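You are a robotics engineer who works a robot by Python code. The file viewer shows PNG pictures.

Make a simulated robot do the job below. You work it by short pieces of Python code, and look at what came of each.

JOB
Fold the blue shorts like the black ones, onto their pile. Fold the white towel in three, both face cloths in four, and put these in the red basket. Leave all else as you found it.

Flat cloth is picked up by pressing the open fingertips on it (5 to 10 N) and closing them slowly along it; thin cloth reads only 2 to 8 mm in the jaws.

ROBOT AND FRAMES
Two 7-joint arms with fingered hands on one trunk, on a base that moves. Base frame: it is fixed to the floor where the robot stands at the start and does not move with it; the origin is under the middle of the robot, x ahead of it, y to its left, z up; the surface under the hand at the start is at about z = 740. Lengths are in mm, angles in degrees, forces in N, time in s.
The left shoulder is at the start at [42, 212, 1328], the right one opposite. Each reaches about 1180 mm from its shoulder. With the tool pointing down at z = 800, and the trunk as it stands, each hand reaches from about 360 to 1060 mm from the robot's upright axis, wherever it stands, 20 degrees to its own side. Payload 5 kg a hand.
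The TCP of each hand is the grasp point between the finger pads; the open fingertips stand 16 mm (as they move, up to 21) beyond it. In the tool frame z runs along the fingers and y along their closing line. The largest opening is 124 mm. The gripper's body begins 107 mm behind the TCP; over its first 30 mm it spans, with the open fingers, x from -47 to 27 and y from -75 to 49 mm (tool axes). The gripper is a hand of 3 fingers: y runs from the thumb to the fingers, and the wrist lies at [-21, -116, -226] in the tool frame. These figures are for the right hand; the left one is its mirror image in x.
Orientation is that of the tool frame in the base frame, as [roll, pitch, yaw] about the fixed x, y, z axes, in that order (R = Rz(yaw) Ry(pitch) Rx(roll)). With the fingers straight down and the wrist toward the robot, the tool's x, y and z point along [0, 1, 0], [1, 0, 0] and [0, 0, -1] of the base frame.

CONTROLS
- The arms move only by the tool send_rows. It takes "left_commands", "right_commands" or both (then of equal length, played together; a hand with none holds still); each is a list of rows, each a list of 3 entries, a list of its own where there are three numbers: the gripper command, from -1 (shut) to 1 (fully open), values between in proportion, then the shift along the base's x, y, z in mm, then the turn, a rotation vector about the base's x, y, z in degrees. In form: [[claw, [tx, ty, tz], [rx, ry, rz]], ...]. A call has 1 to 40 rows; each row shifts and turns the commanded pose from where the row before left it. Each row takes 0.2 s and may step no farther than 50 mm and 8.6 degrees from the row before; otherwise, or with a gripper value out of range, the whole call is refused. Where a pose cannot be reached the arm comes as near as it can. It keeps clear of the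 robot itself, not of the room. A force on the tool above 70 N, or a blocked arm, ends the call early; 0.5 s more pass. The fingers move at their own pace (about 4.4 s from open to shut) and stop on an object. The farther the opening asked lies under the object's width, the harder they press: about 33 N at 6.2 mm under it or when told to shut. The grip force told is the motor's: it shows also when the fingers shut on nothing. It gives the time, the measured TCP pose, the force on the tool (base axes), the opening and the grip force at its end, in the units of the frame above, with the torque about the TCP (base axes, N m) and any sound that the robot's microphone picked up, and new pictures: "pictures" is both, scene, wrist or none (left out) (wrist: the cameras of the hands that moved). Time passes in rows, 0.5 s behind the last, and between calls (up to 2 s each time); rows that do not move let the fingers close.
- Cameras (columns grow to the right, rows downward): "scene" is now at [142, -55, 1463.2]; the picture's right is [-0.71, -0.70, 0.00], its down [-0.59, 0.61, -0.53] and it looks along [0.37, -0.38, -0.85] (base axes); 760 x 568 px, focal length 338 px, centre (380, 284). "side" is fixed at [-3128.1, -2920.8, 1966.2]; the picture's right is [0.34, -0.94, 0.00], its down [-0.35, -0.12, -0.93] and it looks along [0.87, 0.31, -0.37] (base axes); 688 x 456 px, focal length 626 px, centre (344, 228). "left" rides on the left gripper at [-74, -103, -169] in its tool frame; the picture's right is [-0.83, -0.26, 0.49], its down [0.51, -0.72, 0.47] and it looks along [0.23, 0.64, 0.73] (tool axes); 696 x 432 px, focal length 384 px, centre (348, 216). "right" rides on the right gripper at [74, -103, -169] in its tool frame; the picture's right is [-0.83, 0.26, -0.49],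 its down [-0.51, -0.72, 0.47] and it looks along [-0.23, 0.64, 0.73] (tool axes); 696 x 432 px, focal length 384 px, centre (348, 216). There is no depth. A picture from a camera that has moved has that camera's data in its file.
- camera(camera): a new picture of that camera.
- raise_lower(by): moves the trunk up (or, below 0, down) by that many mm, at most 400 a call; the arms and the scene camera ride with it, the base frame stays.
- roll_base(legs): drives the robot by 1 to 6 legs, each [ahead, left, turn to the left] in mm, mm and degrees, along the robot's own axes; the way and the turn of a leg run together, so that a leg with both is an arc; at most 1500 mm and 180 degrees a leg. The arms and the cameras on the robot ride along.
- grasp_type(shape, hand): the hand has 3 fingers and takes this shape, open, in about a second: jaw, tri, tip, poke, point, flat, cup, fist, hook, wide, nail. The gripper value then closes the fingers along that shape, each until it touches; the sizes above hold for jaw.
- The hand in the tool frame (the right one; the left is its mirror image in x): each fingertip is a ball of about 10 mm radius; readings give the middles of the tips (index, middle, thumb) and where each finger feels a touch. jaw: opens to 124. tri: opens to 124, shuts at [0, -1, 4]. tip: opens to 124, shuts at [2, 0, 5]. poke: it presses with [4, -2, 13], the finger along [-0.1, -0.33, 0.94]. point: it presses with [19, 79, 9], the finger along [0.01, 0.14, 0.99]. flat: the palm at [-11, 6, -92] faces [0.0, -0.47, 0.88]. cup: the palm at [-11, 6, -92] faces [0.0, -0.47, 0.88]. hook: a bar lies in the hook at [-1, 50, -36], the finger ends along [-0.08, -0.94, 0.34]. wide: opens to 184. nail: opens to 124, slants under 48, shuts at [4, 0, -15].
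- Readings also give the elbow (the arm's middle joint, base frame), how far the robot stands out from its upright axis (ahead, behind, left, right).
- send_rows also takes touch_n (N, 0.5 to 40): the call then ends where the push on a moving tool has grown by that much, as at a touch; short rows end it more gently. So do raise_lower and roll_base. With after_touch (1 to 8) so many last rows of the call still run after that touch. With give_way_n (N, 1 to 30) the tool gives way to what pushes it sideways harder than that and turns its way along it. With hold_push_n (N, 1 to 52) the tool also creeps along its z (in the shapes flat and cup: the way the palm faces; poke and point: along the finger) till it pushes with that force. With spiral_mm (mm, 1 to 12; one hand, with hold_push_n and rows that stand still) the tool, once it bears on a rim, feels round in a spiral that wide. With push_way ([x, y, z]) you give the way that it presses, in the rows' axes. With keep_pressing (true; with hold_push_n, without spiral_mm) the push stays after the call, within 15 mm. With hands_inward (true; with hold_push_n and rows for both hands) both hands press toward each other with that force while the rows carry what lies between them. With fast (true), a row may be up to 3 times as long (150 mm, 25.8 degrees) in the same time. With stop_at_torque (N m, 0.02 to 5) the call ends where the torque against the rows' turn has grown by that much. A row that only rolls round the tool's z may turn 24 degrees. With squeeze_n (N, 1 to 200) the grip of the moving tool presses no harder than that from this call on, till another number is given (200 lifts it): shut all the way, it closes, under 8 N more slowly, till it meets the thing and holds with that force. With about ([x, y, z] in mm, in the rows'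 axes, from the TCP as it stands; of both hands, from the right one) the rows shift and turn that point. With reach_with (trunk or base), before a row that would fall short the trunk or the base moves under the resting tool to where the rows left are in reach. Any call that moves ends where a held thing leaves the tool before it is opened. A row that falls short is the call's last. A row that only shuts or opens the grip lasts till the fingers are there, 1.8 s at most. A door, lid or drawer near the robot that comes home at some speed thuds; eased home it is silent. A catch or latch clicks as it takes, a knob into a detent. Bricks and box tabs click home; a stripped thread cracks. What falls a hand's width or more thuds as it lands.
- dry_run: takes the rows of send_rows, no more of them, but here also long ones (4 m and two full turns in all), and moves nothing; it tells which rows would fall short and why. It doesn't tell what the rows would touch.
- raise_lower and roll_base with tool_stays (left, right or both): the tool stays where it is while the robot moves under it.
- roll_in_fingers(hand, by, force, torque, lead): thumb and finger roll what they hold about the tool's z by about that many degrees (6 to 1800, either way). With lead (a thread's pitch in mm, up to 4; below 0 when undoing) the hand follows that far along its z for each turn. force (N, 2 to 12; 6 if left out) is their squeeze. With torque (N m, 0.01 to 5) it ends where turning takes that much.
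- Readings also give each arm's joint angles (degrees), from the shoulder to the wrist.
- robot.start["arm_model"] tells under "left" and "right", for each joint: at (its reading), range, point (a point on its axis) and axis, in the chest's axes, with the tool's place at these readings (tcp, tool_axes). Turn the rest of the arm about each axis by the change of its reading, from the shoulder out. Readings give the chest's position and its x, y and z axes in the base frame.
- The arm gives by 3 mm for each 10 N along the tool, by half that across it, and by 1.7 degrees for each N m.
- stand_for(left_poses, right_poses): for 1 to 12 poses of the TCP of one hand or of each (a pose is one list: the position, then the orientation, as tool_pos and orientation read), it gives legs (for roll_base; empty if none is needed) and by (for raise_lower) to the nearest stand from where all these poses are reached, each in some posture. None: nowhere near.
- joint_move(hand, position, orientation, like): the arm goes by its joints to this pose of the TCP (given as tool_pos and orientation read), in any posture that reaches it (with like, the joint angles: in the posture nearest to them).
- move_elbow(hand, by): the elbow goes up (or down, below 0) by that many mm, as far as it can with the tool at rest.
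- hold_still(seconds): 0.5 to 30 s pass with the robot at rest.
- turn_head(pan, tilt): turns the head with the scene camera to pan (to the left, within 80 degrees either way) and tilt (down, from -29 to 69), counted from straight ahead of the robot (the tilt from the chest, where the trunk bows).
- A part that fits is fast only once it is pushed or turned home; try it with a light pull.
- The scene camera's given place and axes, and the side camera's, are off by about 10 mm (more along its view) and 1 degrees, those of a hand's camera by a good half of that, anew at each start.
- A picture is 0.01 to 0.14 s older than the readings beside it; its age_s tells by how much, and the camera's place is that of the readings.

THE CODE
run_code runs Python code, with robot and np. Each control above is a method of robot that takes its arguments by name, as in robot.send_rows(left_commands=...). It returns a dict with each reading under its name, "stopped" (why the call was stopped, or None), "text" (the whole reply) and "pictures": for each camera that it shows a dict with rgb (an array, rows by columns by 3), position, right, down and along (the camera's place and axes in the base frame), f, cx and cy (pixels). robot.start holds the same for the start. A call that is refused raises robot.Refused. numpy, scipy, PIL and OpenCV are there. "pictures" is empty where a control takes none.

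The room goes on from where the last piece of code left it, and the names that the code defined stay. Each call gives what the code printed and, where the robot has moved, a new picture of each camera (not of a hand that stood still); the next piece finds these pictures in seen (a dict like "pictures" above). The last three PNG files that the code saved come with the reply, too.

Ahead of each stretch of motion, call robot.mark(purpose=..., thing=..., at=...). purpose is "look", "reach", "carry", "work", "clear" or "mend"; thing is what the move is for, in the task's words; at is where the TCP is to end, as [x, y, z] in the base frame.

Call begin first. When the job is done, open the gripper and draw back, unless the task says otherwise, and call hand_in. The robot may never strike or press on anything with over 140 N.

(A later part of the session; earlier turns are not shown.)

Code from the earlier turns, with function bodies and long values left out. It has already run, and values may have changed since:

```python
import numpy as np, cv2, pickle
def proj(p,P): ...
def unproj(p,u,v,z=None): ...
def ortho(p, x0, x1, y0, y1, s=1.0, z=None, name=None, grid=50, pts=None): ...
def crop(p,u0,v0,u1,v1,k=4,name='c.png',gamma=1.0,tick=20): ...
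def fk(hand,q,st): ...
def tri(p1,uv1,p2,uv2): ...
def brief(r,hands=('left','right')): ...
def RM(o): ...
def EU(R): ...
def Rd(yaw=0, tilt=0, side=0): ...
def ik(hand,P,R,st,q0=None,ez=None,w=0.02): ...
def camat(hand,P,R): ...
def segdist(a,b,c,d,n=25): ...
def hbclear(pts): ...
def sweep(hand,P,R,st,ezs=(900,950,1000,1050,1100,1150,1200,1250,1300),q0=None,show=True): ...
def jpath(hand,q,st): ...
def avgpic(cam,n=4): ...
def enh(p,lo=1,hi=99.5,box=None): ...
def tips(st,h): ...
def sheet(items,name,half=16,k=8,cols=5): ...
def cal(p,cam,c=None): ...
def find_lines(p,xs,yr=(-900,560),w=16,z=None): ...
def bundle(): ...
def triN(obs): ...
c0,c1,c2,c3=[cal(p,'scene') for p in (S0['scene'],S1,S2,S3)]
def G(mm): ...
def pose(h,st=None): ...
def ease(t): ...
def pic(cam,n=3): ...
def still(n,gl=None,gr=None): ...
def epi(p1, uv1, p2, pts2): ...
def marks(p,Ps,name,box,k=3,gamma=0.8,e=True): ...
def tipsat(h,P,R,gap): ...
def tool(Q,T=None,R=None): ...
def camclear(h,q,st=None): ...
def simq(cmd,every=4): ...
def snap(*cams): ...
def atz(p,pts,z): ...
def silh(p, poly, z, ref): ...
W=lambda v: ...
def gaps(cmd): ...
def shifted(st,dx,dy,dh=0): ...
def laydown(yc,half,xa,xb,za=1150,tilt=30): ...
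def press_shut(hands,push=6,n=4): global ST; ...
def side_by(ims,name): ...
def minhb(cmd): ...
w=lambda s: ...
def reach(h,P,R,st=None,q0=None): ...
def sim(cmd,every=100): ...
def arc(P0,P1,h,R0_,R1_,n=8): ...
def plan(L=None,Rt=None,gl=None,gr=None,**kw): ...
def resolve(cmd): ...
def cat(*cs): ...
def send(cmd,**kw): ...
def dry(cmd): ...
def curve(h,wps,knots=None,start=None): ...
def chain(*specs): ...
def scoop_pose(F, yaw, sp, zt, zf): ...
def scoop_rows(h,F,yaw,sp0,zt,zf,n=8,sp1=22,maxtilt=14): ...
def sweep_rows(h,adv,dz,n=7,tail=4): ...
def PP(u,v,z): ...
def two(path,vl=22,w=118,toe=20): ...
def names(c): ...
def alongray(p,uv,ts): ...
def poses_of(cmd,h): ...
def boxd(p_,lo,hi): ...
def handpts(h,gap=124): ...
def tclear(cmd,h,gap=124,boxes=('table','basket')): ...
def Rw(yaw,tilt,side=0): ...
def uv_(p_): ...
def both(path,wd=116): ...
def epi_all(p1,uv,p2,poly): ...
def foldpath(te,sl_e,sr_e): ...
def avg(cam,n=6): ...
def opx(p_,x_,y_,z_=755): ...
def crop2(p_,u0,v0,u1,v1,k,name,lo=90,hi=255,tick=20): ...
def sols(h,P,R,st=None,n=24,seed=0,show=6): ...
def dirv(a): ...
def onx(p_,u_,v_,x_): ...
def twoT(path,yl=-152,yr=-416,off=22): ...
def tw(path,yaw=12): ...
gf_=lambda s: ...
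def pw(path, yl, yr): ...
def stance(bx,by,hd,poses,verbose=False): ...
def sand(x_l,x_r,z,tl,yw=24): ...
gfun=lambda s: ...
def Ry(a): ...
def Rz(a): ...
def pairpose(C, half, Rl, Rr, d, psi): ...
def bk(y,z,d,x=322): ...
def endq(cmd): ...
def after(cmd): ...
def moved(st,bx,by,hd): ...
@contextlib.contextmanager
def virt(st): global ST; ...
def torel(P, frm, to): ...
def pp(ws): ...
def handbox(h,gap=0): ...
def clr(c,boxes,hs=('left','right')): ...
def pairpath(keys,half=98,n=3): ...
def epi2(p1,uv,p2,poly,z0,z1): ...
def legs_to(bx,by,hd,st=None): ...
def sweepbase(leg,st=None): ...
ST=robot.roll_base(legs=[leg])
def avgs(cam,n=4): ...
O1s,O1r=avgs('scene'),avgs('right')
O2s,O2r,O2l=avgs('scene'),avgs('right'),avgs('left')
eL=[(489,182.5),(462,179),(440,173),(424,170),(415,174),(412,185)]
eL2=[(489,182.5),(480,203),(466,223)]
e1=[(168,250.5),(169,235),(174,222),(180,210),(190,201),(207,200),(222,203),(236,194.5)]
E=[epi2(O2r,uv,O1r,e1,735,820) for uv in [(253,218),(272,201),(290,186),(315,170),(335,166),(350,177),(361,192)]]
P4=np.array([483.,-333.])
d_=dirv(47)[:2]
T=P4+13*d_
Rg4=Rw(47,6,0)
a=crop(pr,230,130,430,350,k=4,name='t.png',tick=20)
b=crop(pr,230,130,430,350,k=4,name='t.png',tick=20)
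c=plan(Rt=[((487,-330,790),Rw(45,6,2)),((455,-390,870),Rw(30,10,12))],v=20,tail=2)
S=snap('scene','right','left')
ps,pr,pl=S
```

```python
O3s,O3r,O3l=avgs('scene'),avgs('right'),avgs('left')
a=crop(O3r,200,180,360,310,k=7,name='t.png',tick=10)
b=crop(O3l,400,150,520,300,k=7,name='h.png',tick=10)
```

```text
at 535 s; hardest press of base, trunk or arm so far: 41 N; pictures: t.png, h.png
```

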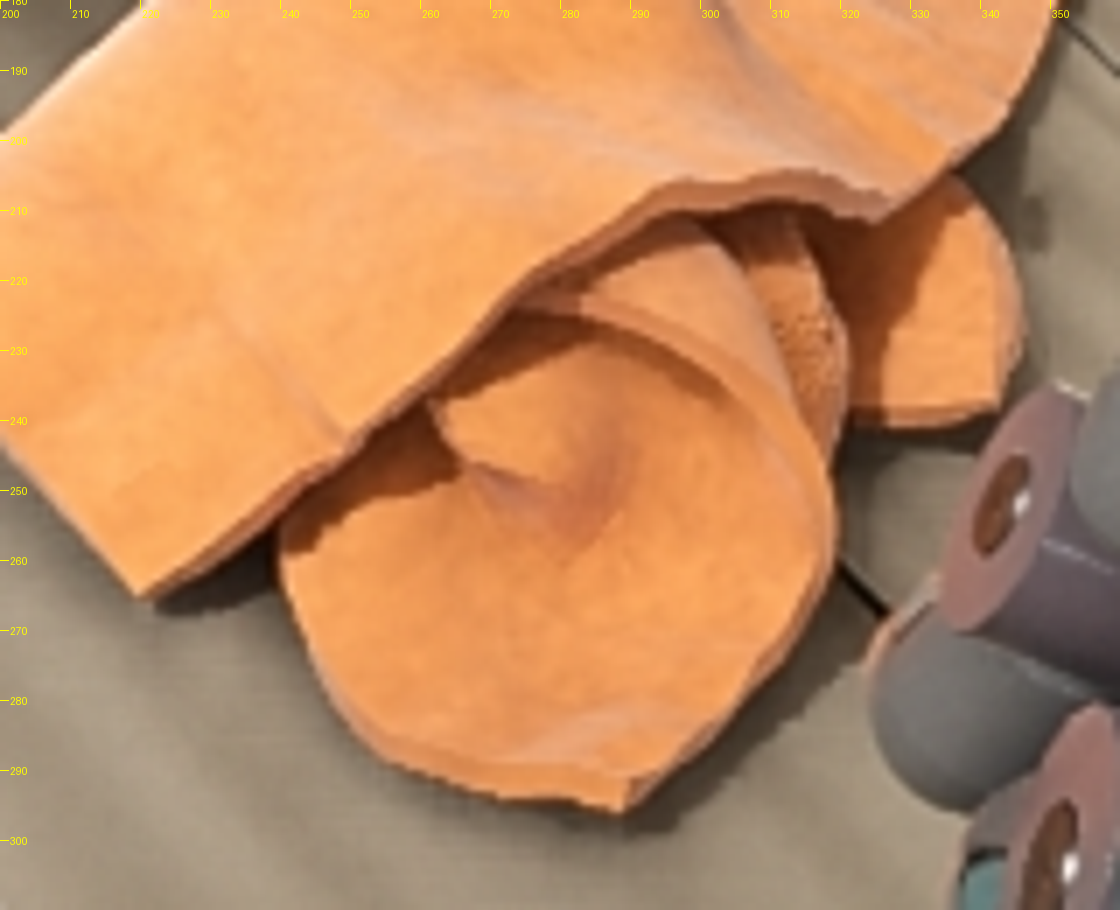

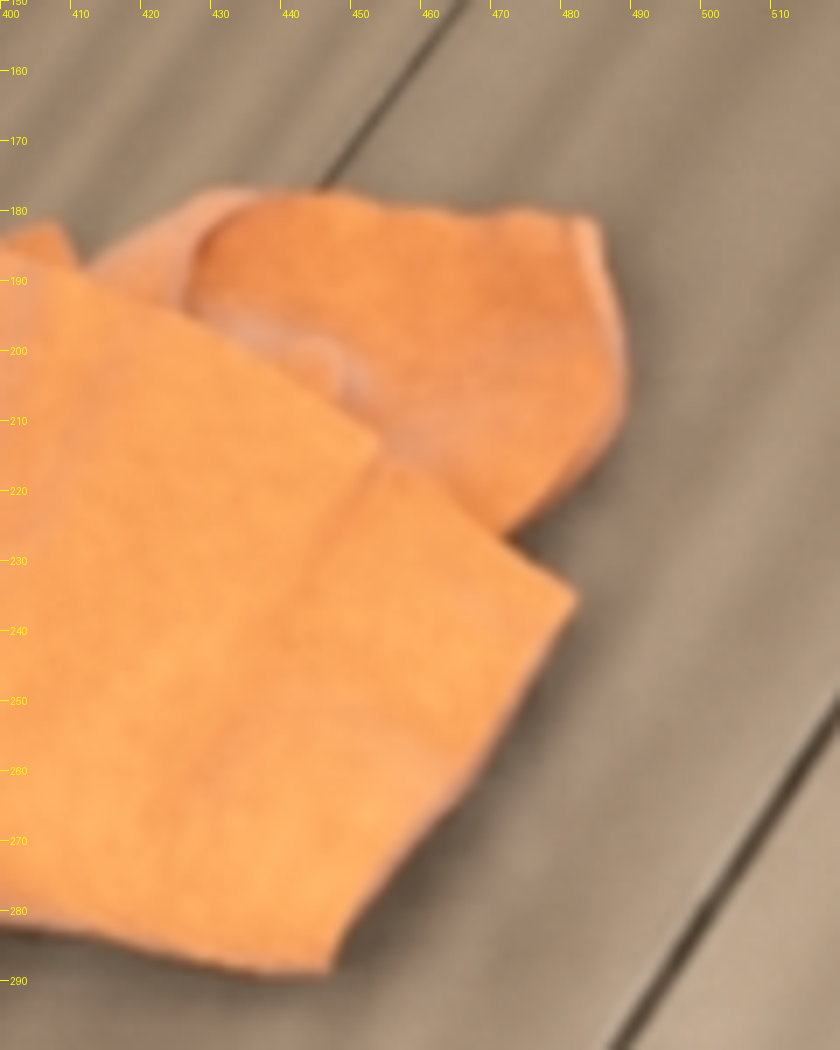

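```python
print('tip',triN([(O3r,(289,295)),(O3l,(485,181)),(O3s,(445,266))]))
print('P1',triN([(O3r,(220,265)),(O3l,(482.5,235.5)),(O3s,(425.5,275.5))]))
print('P6',triN([(O3r,(343,238)),(O3l,(408,181.5)),(O3s,(434,241.5))]))
print('bump',triN([(O3r,(267,247)),(O3l,(450,203)),(O3s,(429,261))]))
for uv in [(255,287),(240,260),(280,262),(318,258),(305,232),(285,275)]: print(uv,[unproj(O3r,*uv,z).round().tolist() for z in (745,760)])
side_by([ortho(O3r,440,600,-380,-220,s=5,z=748,grid=20),ortho(O3s,440,600,-380,-220,s=5,z=748,grid=20)],'o.png')
```

```text
tip (array([ 486.5, -333.7,  756. ]), [[-2.0, 2.1], [-2.0, -0.5], [0.1, -0.2]])
P1 (array([ 458.4, -277.9,  751.4]), [[-2.0, 2.2], [-2.2, -1.2], [-0.1, -0.1]])
P6 (array([ 574.5, -313.7,  758.9]), [[-1.7, 1.6], [-2.0, -0.6], [0.3, -0.0]])
bump (array([ 493.6, -290.5,  769.7]), [[-1.5, 0.8], [-1.6, 0.4], [0.5, -0.2]])
(255, 287) [[476.0, -307.0, 745.0], [468.0, -313.0, 760.0]]
(240, 260) [[482.0, -277.0, 745.0], [473.0, -285.0, 760.0]]
(280, 262) [[512.0, -297.0, 745.0], [502.0, -304.0, 760.0]]
(318, 258) [[548.0, -313.0, 745.0], [536.0, -319.0, 760.0]]
(305, 232) [[559.0, -281.0, 745.0], [546.0, -289.0, 760.0]]
(285, 275) [[507.0, -311.0, 745.0], [497.0, -317.0, 760.0]]
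at 535 s; hardest press of base, trunk or arm so far: 41 N; pictures: o.png
```

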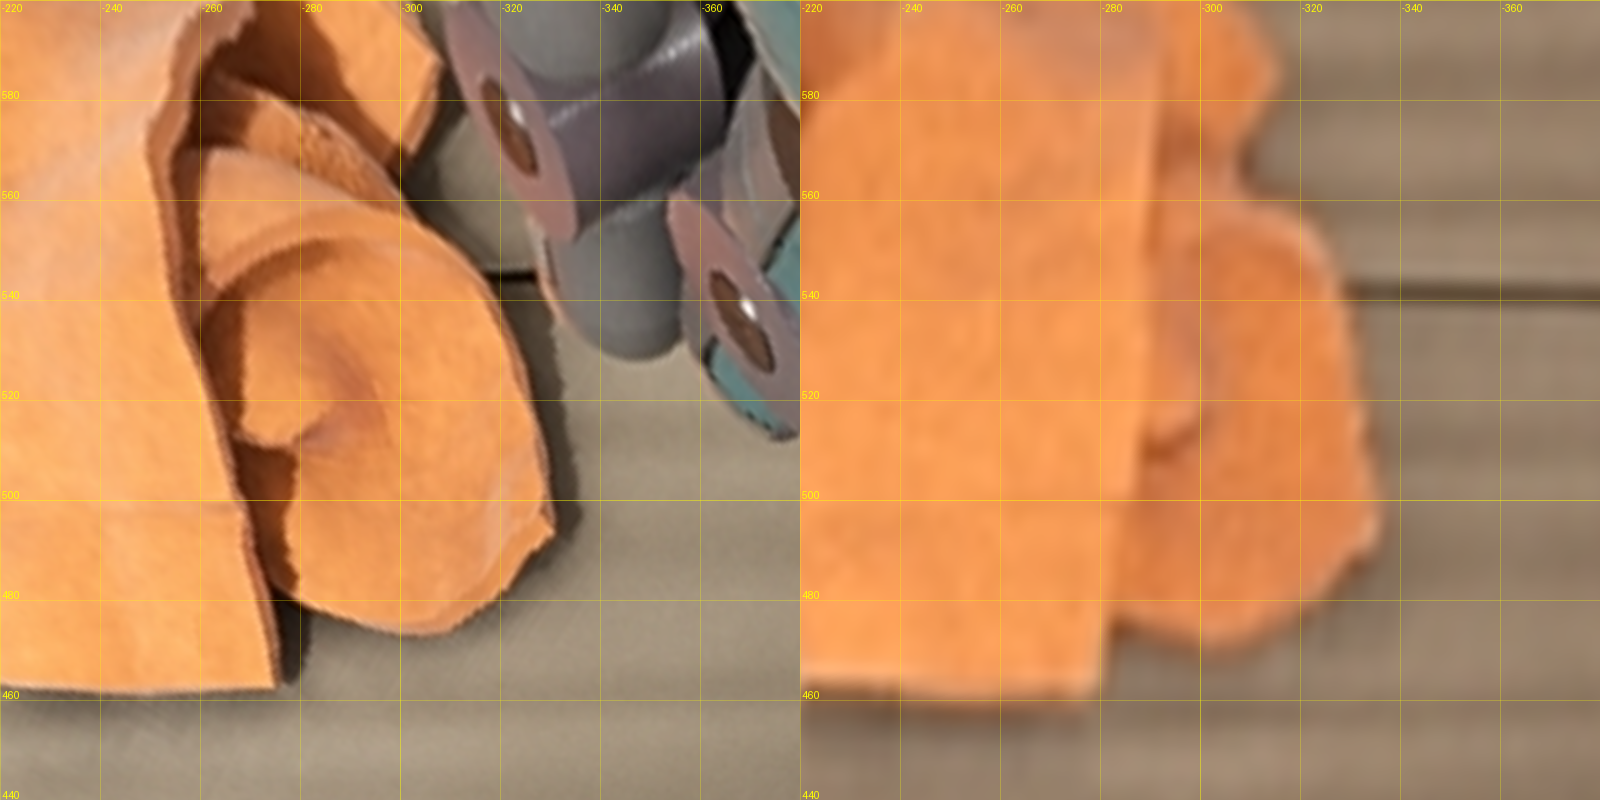

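```python
P4=np.array([488.,-332.5]);d_=dirv(56)[:2];T=P4+11*d_;Rg4=Rw(56,-3,0)
robot.mark(purpose="mend",thing="orange face cloth",at=[*T.round().tolist(),760])
c=plan(Rt=[((*(T-34*d_),822),Rw(50,0,4)),((*(T-17*d_),790),Rg4),((*(T-5*d_),770),Rg4),((*T,761),Rg4)],gr=G(41),v=15)
if sim(c): send(c)
O4r=snap('right')[0];O4l=snap('left')[0]
a=crop(O4r,230,130,430,350,k=4,name='t.png',tick=20);b=crop(O4l,400,100,560,300,k=4,name='t.png',tick=20);side_by([a,b],'t.png')
print(ST['right_fingertips'],[t.round() for t in tips('right')] if False else '')
```

```text
right 16 [ 494. -323.  761.] [ 67.  38. -65.  78.  76. -50. -28.] elb [  79. -642. 1079.]
  rows 17 {'err': 0, 'hb': 255, 'arms': 125, 'cam': 57, 'low': 196}
t 539.2 stopped: None | base [-271.0, -161.4, -0.2] chest [-247.3, -157.7, 1332.6]
  right pos [493.7, -323.2, 762.1] ori [-177.5, -0.1, 145.6] F [-0.6, -0.5, 3.0] gap 41.8 gf 0.1 elb [77.9, -643.0, 1079.1] q [66.7, 38.5, -65.1, 78.0, 75.8, -49.3, -27.9]
  > right joints allow a turn about the tool's z of: [110.0, -140.0]
  > hardest press of base, trunk or arm so far: 41 N
  > stops so far: 1
[[8.9, 29.0, 4.7], [-15.4, 30.7, 4.0], [0.3, -32.5, 2.9]]
at 539 s; hardest press of base, trunk or arm so far: 41 N; pictures: scene, right, side, t.png
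```

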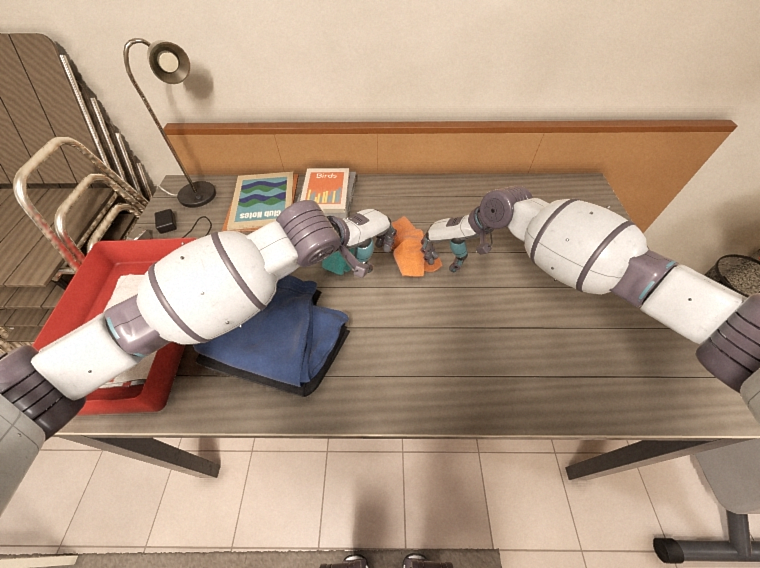

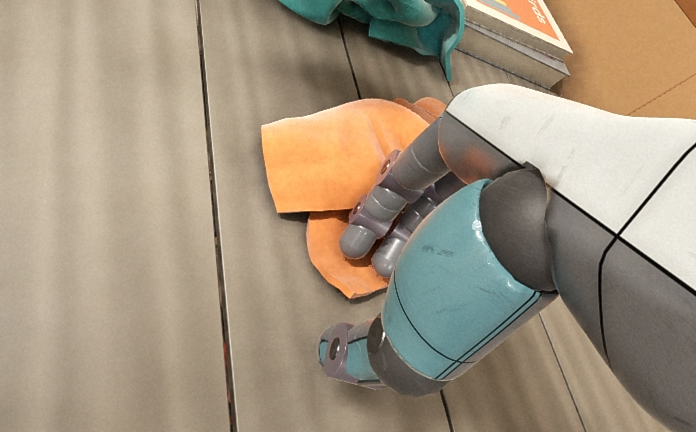

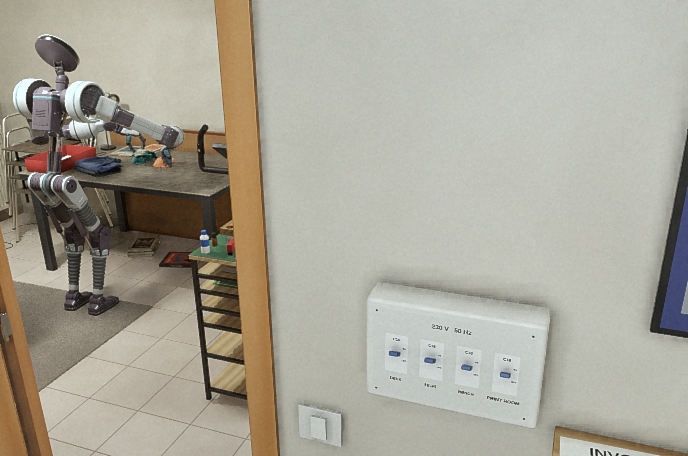

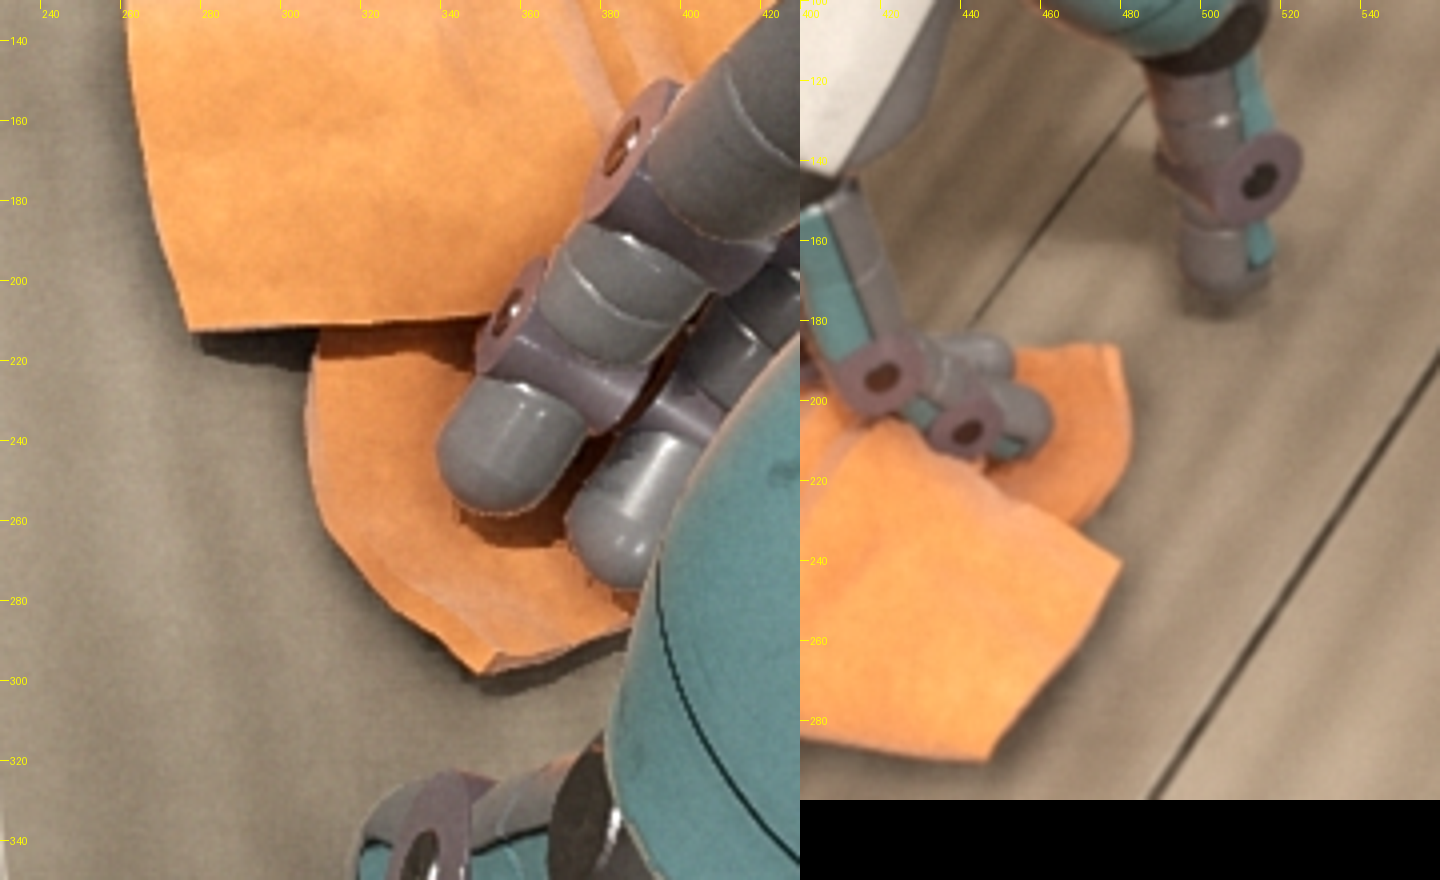

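```python
P,R=pose('right')
tp=[P+R@np.array(t) for t in ST['right_fingertips']];print([t.round(1) for t in tp])
tip=triN([(O4r,(351,297)),(O4l,(478.5,186.5))]);print(tip)
print('in tool',R.T@(tip[0]-P))
for uv in [(325,277),(310,258),(385,288)]:
    print(uv,[(R.T@(unproj(O4r,*uv,z)-P)).round().tolist() for z in (746,756)])
print('P1',triN([(O4r,(277,212.5)),(O4l,(480,241))]))
```

```text
[array([ 502.6, -294.4,  756.2]), array([ 523.6, -306.7,  756.7]), array([ 475. , -349.9,  760.6])]
(array([ 488.2, -326.3,  756.1]), [[-2.3, 1.0], [-1.4, -0.5]])
in tool [ 2.77625032 -5.3978503   6.24625058]
(325, 277) [[16.0, 5.0, 16.0], [19.0, -1.0, 6.0]]
(310, 258) [[29.0, 10.0, 16.0], [31.0, 4.0, 6.0]]
(385, 288) [[-22.0, 19.0, 15.0], [-17.0, 12.0, 6.0]]
P1 (array([ 457.3, -272.6,  749.7]), [[-2.1, 0.9], [-1.4, -0.5]])
at 539 s; hardest press of base, trunk or arm so far: 41 N; pictures: none, as the robot has not moved
```

```python
P,R=pose('right');F=P+R@np.array([-3,30,4.5]);R2=Rw(55.6,2.5,0)
P2_=F-R2@np.array([-3,30,4.5])
robot.mark(purpose="mend",thing="orange face cloth",at=P2_.round().tolist())
send(plan(Rt=[(P2_,R2)],v=3,w=3))
press_shut(['right'],7)
S=snap('scene','right','left');ps,pr,pl=S
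a=crop(pr,230,130,430,350,k=4,name='t.png',tick=20);b=crop(pl,400,100,560,300,k=4,name='t.png',tick=20);side_by([a,b],'t.png')
```

```text
t 540.0 stopped: None | base [-271.0, -161.4, -0.2] chest [-247.5, -157.9, 1332.5]
  right pos [493.5, -324.4, 759.5] ori [177.8, 0.2, 145.9] F [-0.8, -0.3, 3.5] gap 42.9 gf 0.1 elb [63.0, -651.0, 1071.0] q [64.2, 39.6, -63.1, 78.7, 78.6, -45.2, -31.9]
  > right joints allow a turn about the tool's z of: [120.0, -140.0]
  > hardest press of base, trunk or arm so far: 41 N
  > stops so far: 1
t 544.0 stopped: None | base [-271.0, -161.4, -0.2] chest [-247.5, -157.5, 1332.6]
  right pos [495.2, -324.0, 758.4] ori [177.6, 0.2, 145.8] F [0.9, -0.6, 7.2] gap 0.0 gf 33.1 elb [62.8, -649.9, 1070.1] q [64.1, 39.4, -62.9, 78.3, 78.9, -45.0, -32.3]
  > right joints allow a turn about the tool's z of: [120.0, -140.0]
  > hardest press of base, trunk or arm so far: 41 N
  > stops so far: 1
  tips [[9.7, 2.8, 5.1], [-15.2, 0.0, 3.4], [-1.0, -5.6, 3.2]]
at 544 s; hardest press of base, trunk or arm so far: 41 N; pictures: scene, right, side, t.png
```

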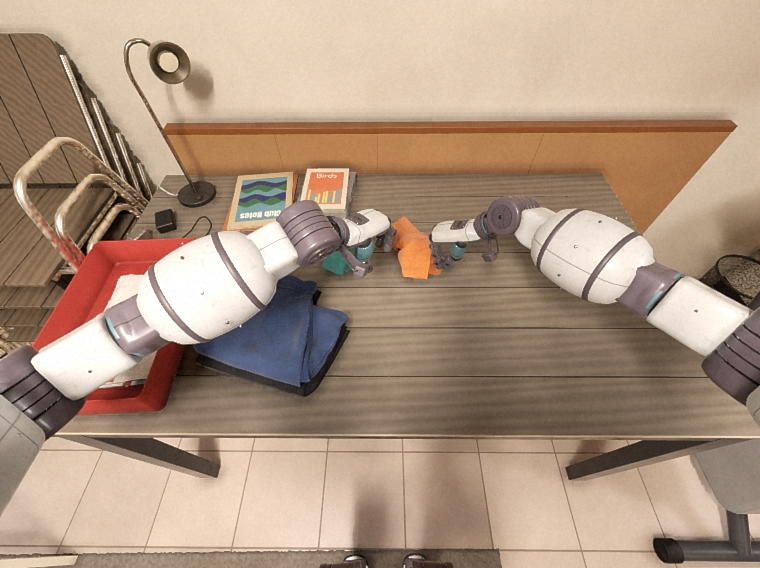

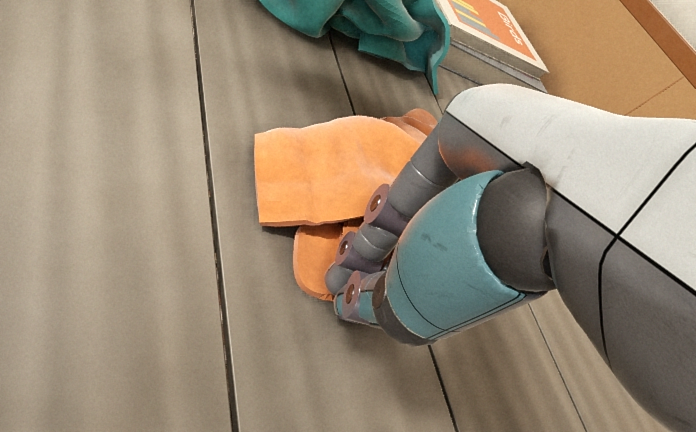

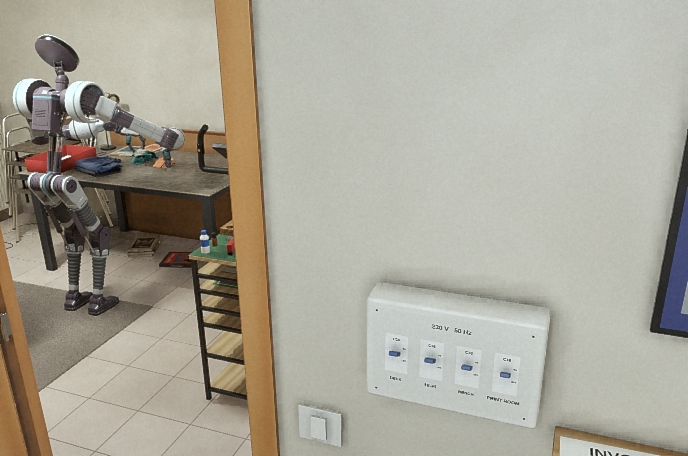

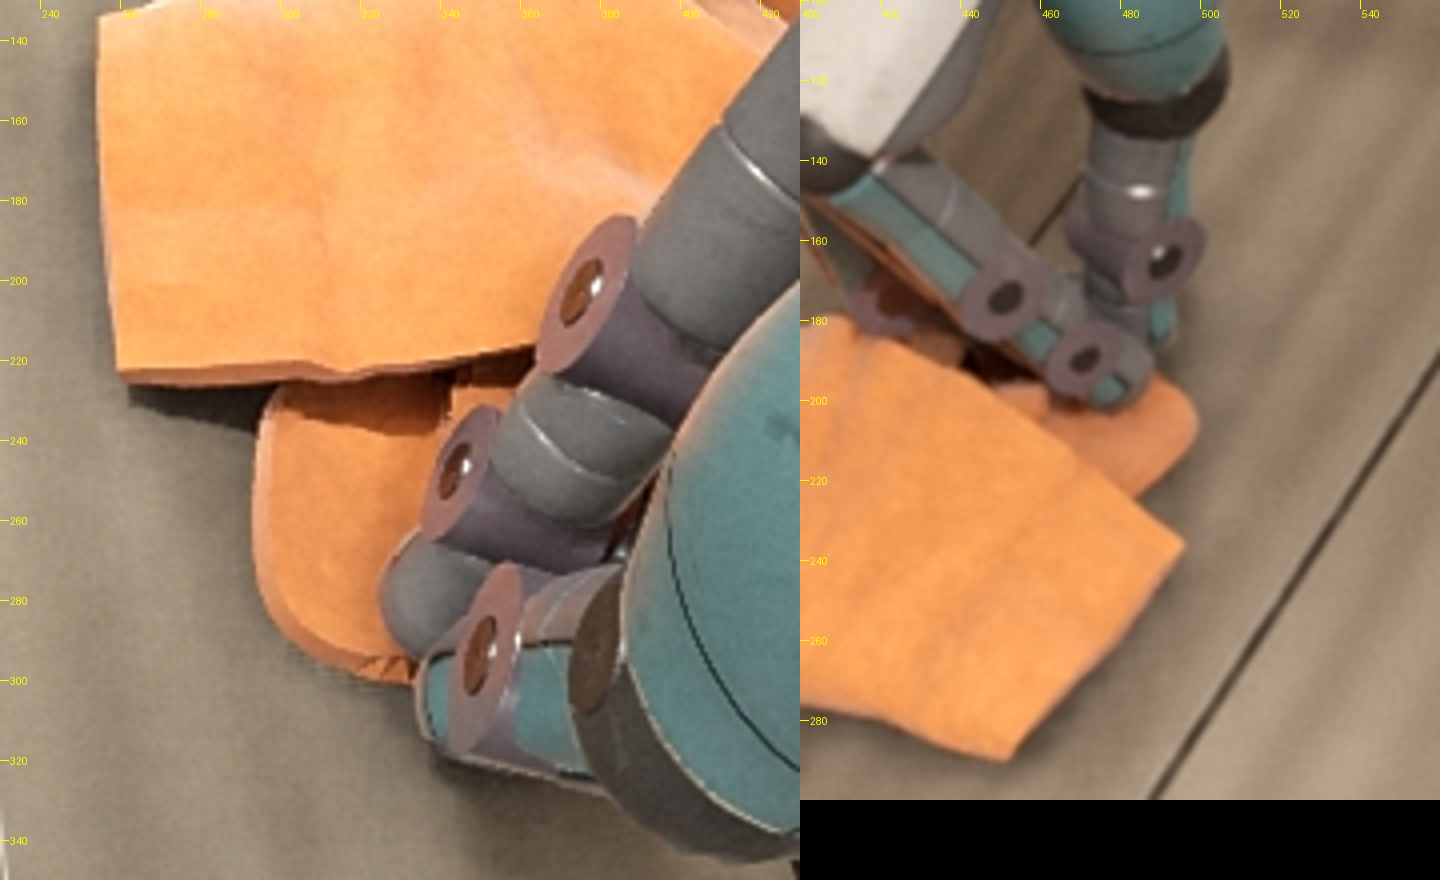

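```python
P,R=pose('right')
robot.mark(purpose="work",thing="orange face cloth",at=[490,-331,786])
send(plan(Rt=[(P+[-5,-7,28],R)],v=9,tail=2));print(ST['right_fingertips'])
S=snap('scene','right','left');ps,pr,pl=S
a=crop(pr,230,130,430,350,k=4,name='t.png',tick=20);b=crop(pl,400,100,560,300,k=4,name='t.png',tick=20);side_by([a,b],'t.png')
```

```text
t 545.9 stopped: None | base [-271.0, -161.4, -0.2] chest [-246.8, -157.6, 1332.6]
  right pos [488.9, -330.8, 783.3] ori [177.8, 0.3, 145.9] F [0.0, 0.3, -0.2] gap 0.0 gf 3.1 elb [58.9, -664.2, 1080.1] q [64.7, 41.5, -62.3, 81.8, 78.3, -46.7, -30.1]
  > right joints allow a turn about the tool's z of: [140.0, -140.0]
  > hardest press of base, trunk or arm so far: 41 N
  > stops so far: 1
[[9.4, 5.9, 5.0], [-16.0, 5.1, 4.3], [-2.0, -6.3, 3.0]]
at 546 s; hardest press of base, trunk or arm so far: 41 N; pictures: scene, right, side, t.png
```

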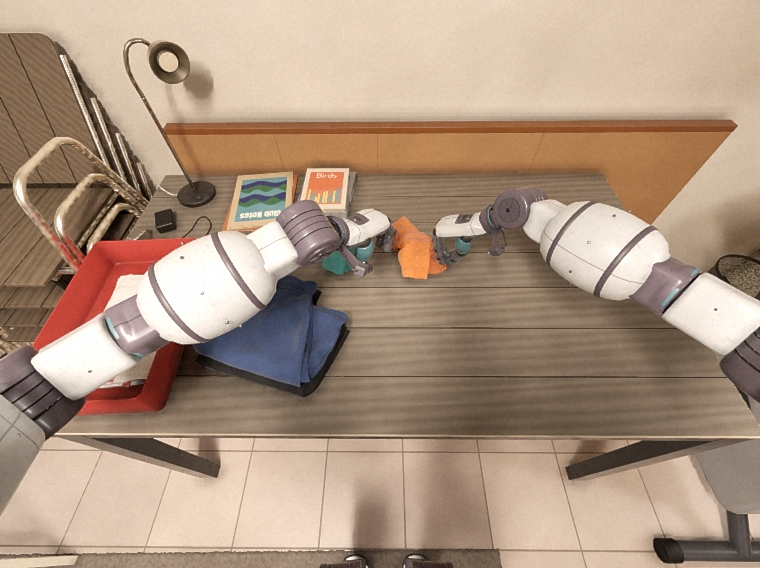

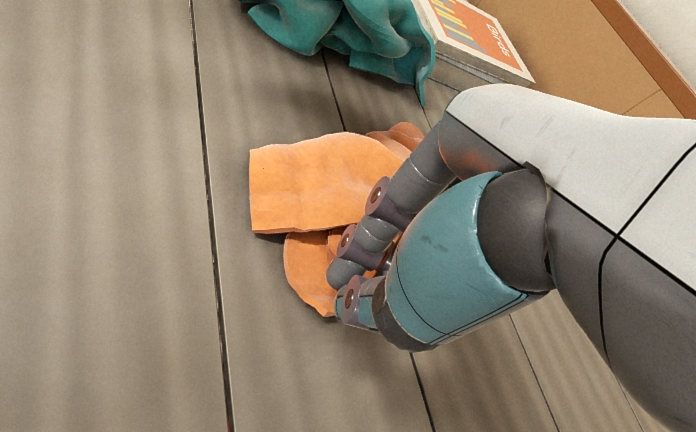

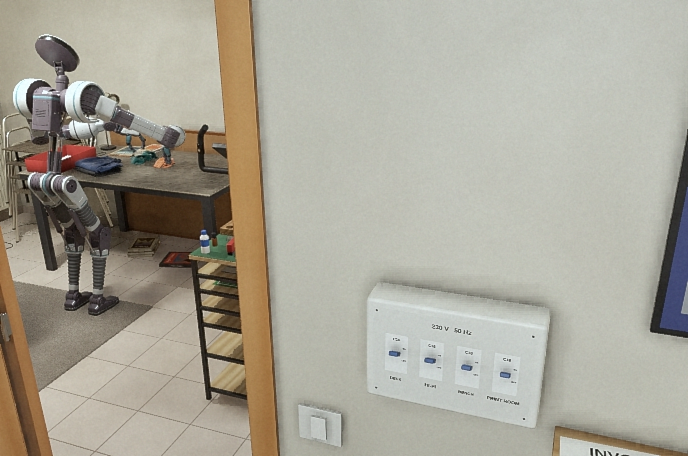

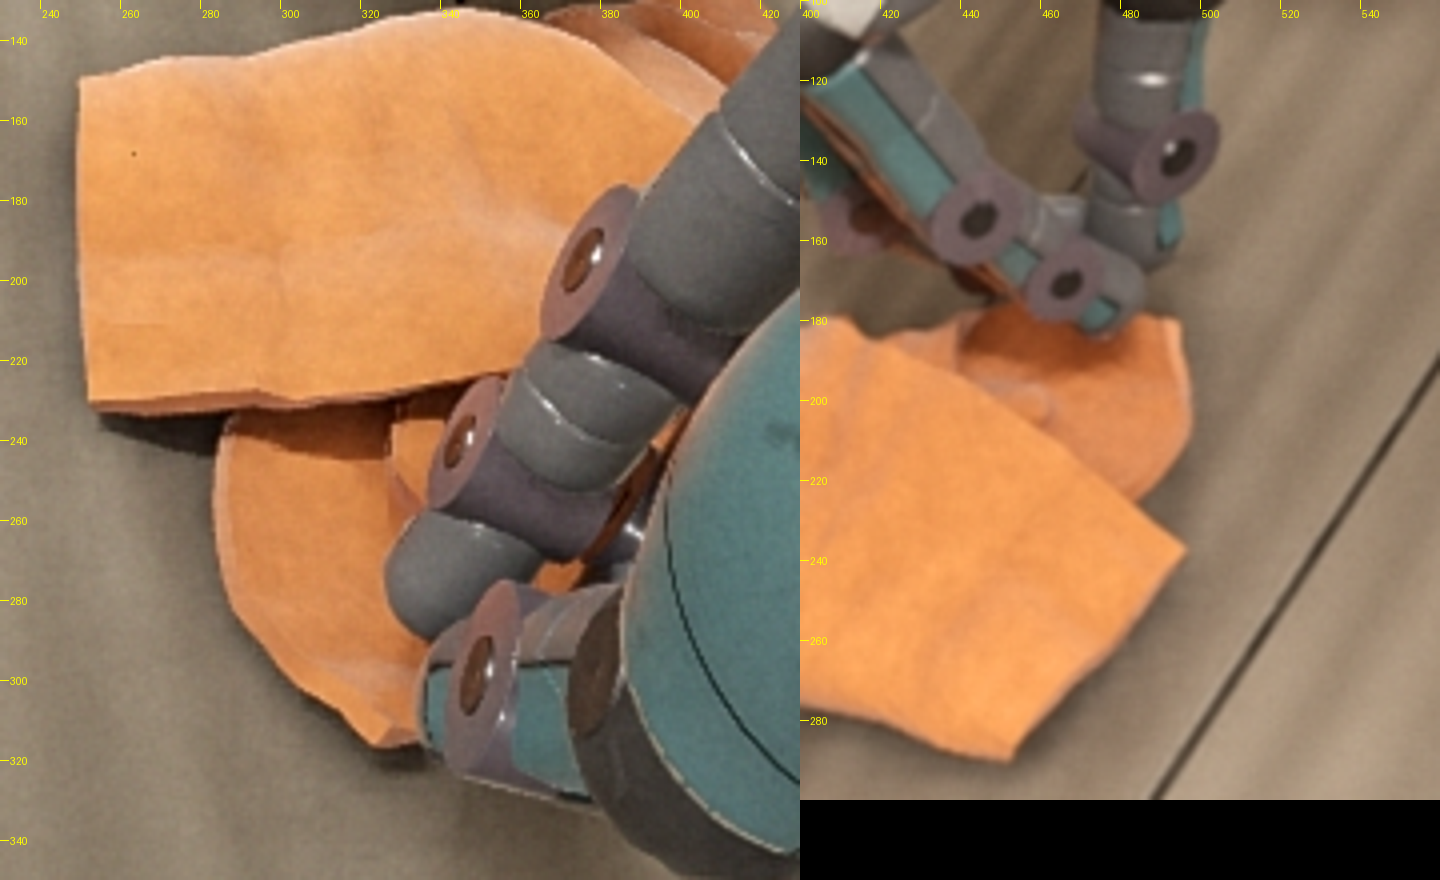

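```python
tip=triN([(pr,(325,316)),(pl,(494,180))]);print(tip)
print('P1',triN([(pr,(252,231)),(pl,(496.5,237.5))]))
print('bump',triN([(pr,(329,250)),(pl,(461,203))]))
eTl=[(496.5,237.5),(462,209),(440,196),(420,185),(410,180)]
for uv in [(275,231),(295,229),(320,228),(350,224)]: print('top edge',epi2(pr,uv,pl,eTl,738,820))
side_by([ortho(pl,420,600,-380,-220,s=5,z=750,grid=20),ortho(ps,420,600,-380,-220,s=5,z=750,grid=20)],'o.png')
```

```text
(array([ 477.7, -336.6,  756.4]), [[-2.3, 1.0], [-1.4, -0.6]])
P1 (array([ 445.5, -280. ,  750.7]), [[-2.4, 0.9], [-1.7, -0.6]])
bump (array([ 488. , -298.5,  763.2]), [[-0.7, 0.3], [-0.5, -0.2]])
top edge ([458.0, -283.0, 758.0], np.float64(0.2))
top edge ([467.0, -285.0, 766.0], np.float64(0.1))
top edge ([480.0, -288.0, 772.0], np.float64(0.2))
top edge ([496.0, -289.0, 780.0], np.float64(0.2))
at 546 s; hardest press of base, trunk or arm so far: 41 N; pictures: o.png
```

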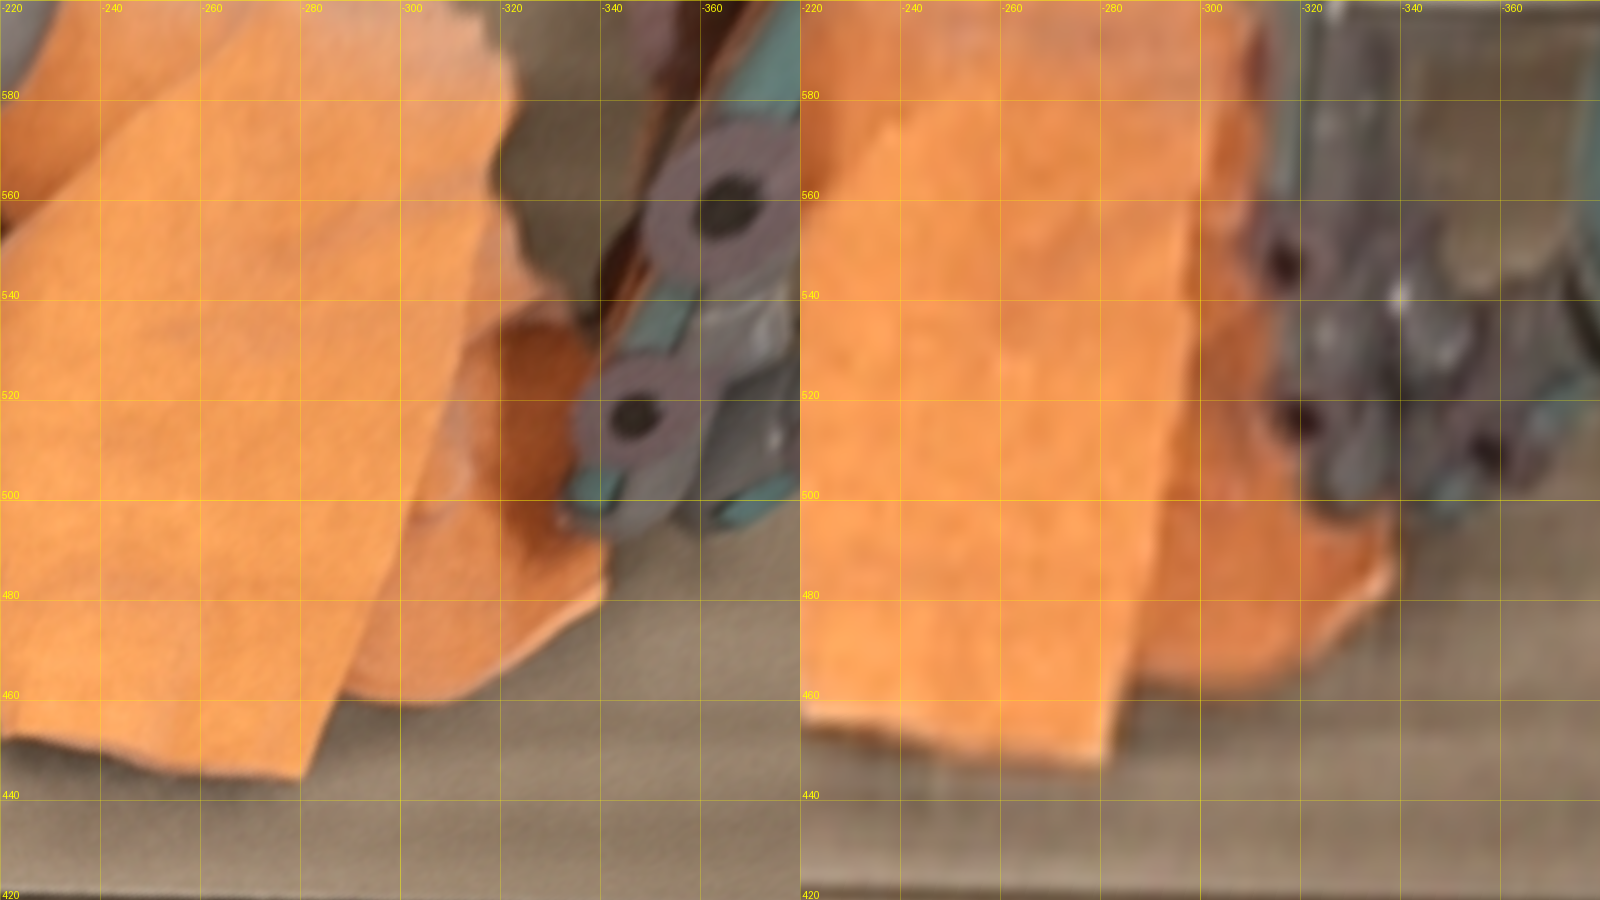

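```python
robot.mark(purpose="mend",thing="orange face cloth",at=[610,-352,825])
c=plan(Rt=[((520,-345,820),Rw(60,8,0)),((610,-352,825),Rw(72,18,0))],gr=G(44),v=24,tail=1)
if sim(c): send(c)
O5s,O5r,O5l=avgs('scene'),avgs('right'),avgs('left')
crop(O5r,170,90,420,340,k=5,name='t.png',tick=20)
```

```text
right 9 [ 610. -352.  825.] [ 72.  26. -48.  44. 107. -64. -82.] elb [ 141. -561. 1088.]
  rows 10 {'err': 0, 'hb': 356, 'arms': 132, 'cam': 42, 'low': 208}
t 548.0 stopped: None | base [-271.0, -161.4, -0.2] chest [-246.6, -157.5, 1332.7]
  right pos [610.4, -352.1, 825.7] ori [161.6, -0.3, 162.1] F [-0.1, 0.2, 0.3] gap 43.7 gf 0.1 elb [142.0, -561.1, 1091.1] q [72.3, 26.6, -49.7, 43.1, 108.7, -64.2, -82.2]
  > right joints allow a turn about the tool's z of: [40.0, -20.0]
  > hardest press of base, trunk or arm so far: 41 N
  > stops so far: 1
at 548 s; hardest press of base, trunk or arm so far: 41 N; pictures: scene, right, side, t.png
```

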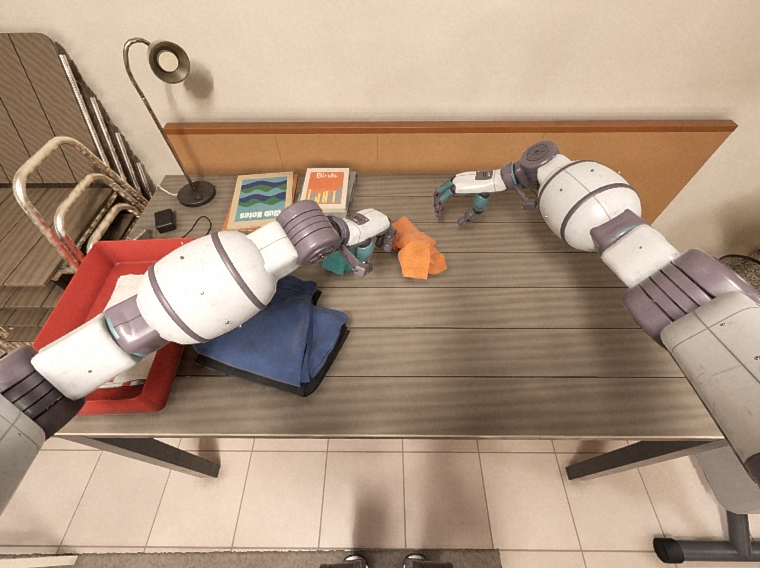

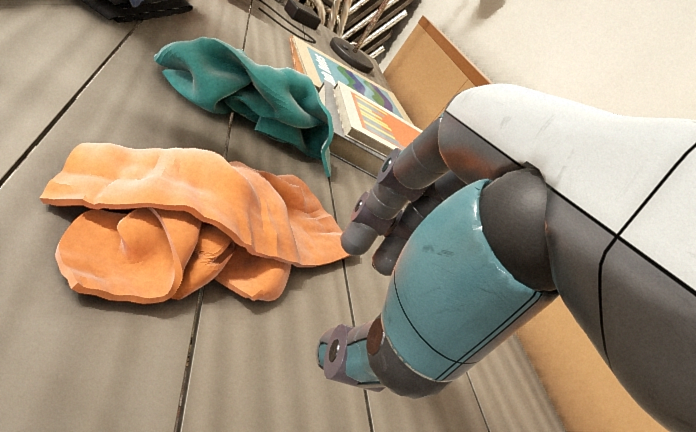

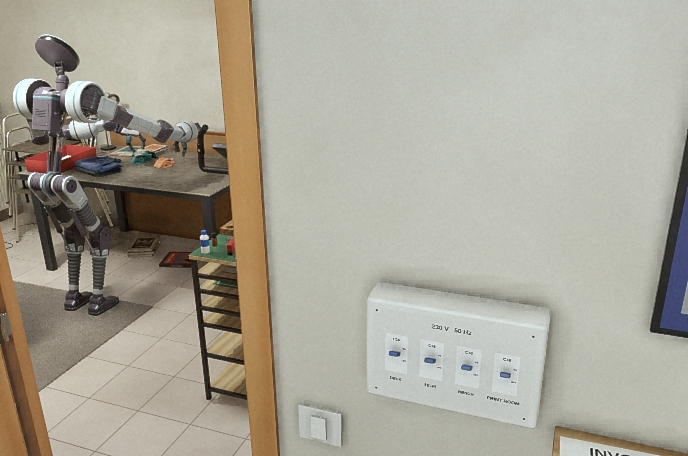

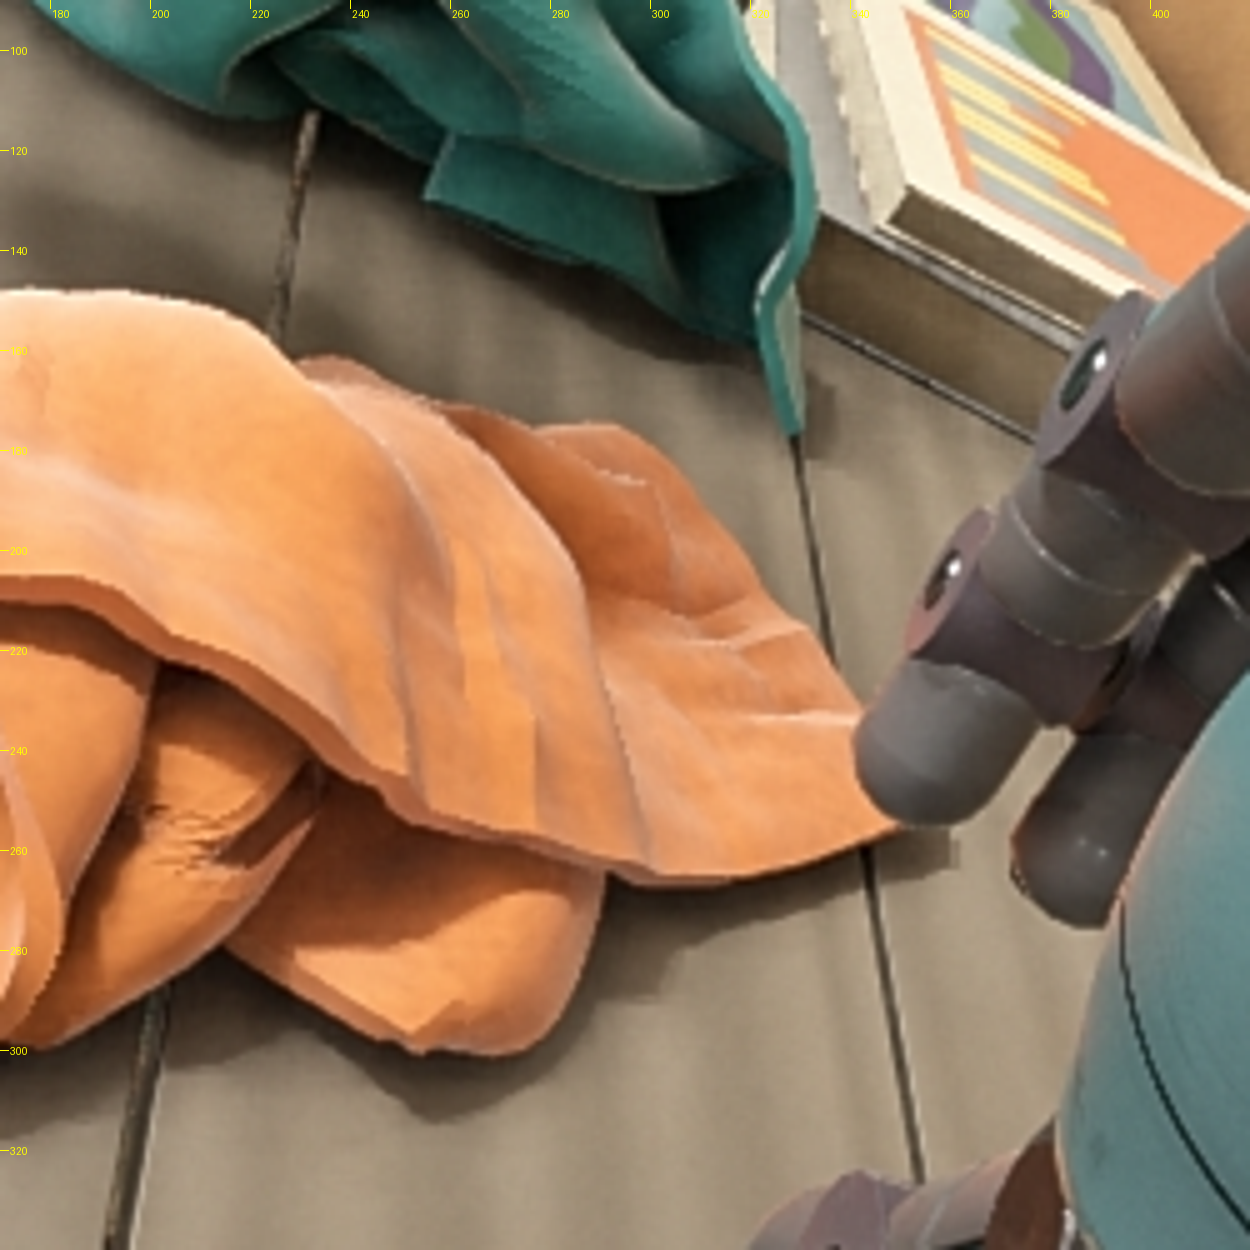

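```python
crop(O5r,30,120,260,320,k=6,name='t.png',tick=10)
print('P1',triN([(O5r,(41,200)),(O5l,(496.5,237.5)),(pr,(252,231))]))
print('P4',triN([(O5r,(73,289)),(O5l,(494,180)),(pr,(325,316))]))
crop(O5s,380,205,460,285,k=12,name='s.png',tick=5)
crop(O5l,300,150,520,310,k=5,name='h.png',tick=10)
```

```text
P1 (array([ 447.9, -279.7,  748.9]), [[-4.8, -0.7], [-2.9, 0.5], [0.5, 1.8]])
P4 (array([ 481.2, -337.1,  753.5]), [[-5.2, -0.7], [-2.7, 0.9], [0.9, 2.7]])
at 548 s; hardest press of base, trunk or arm so far: 41 N; pictures: t.png, s.png, h.png
```

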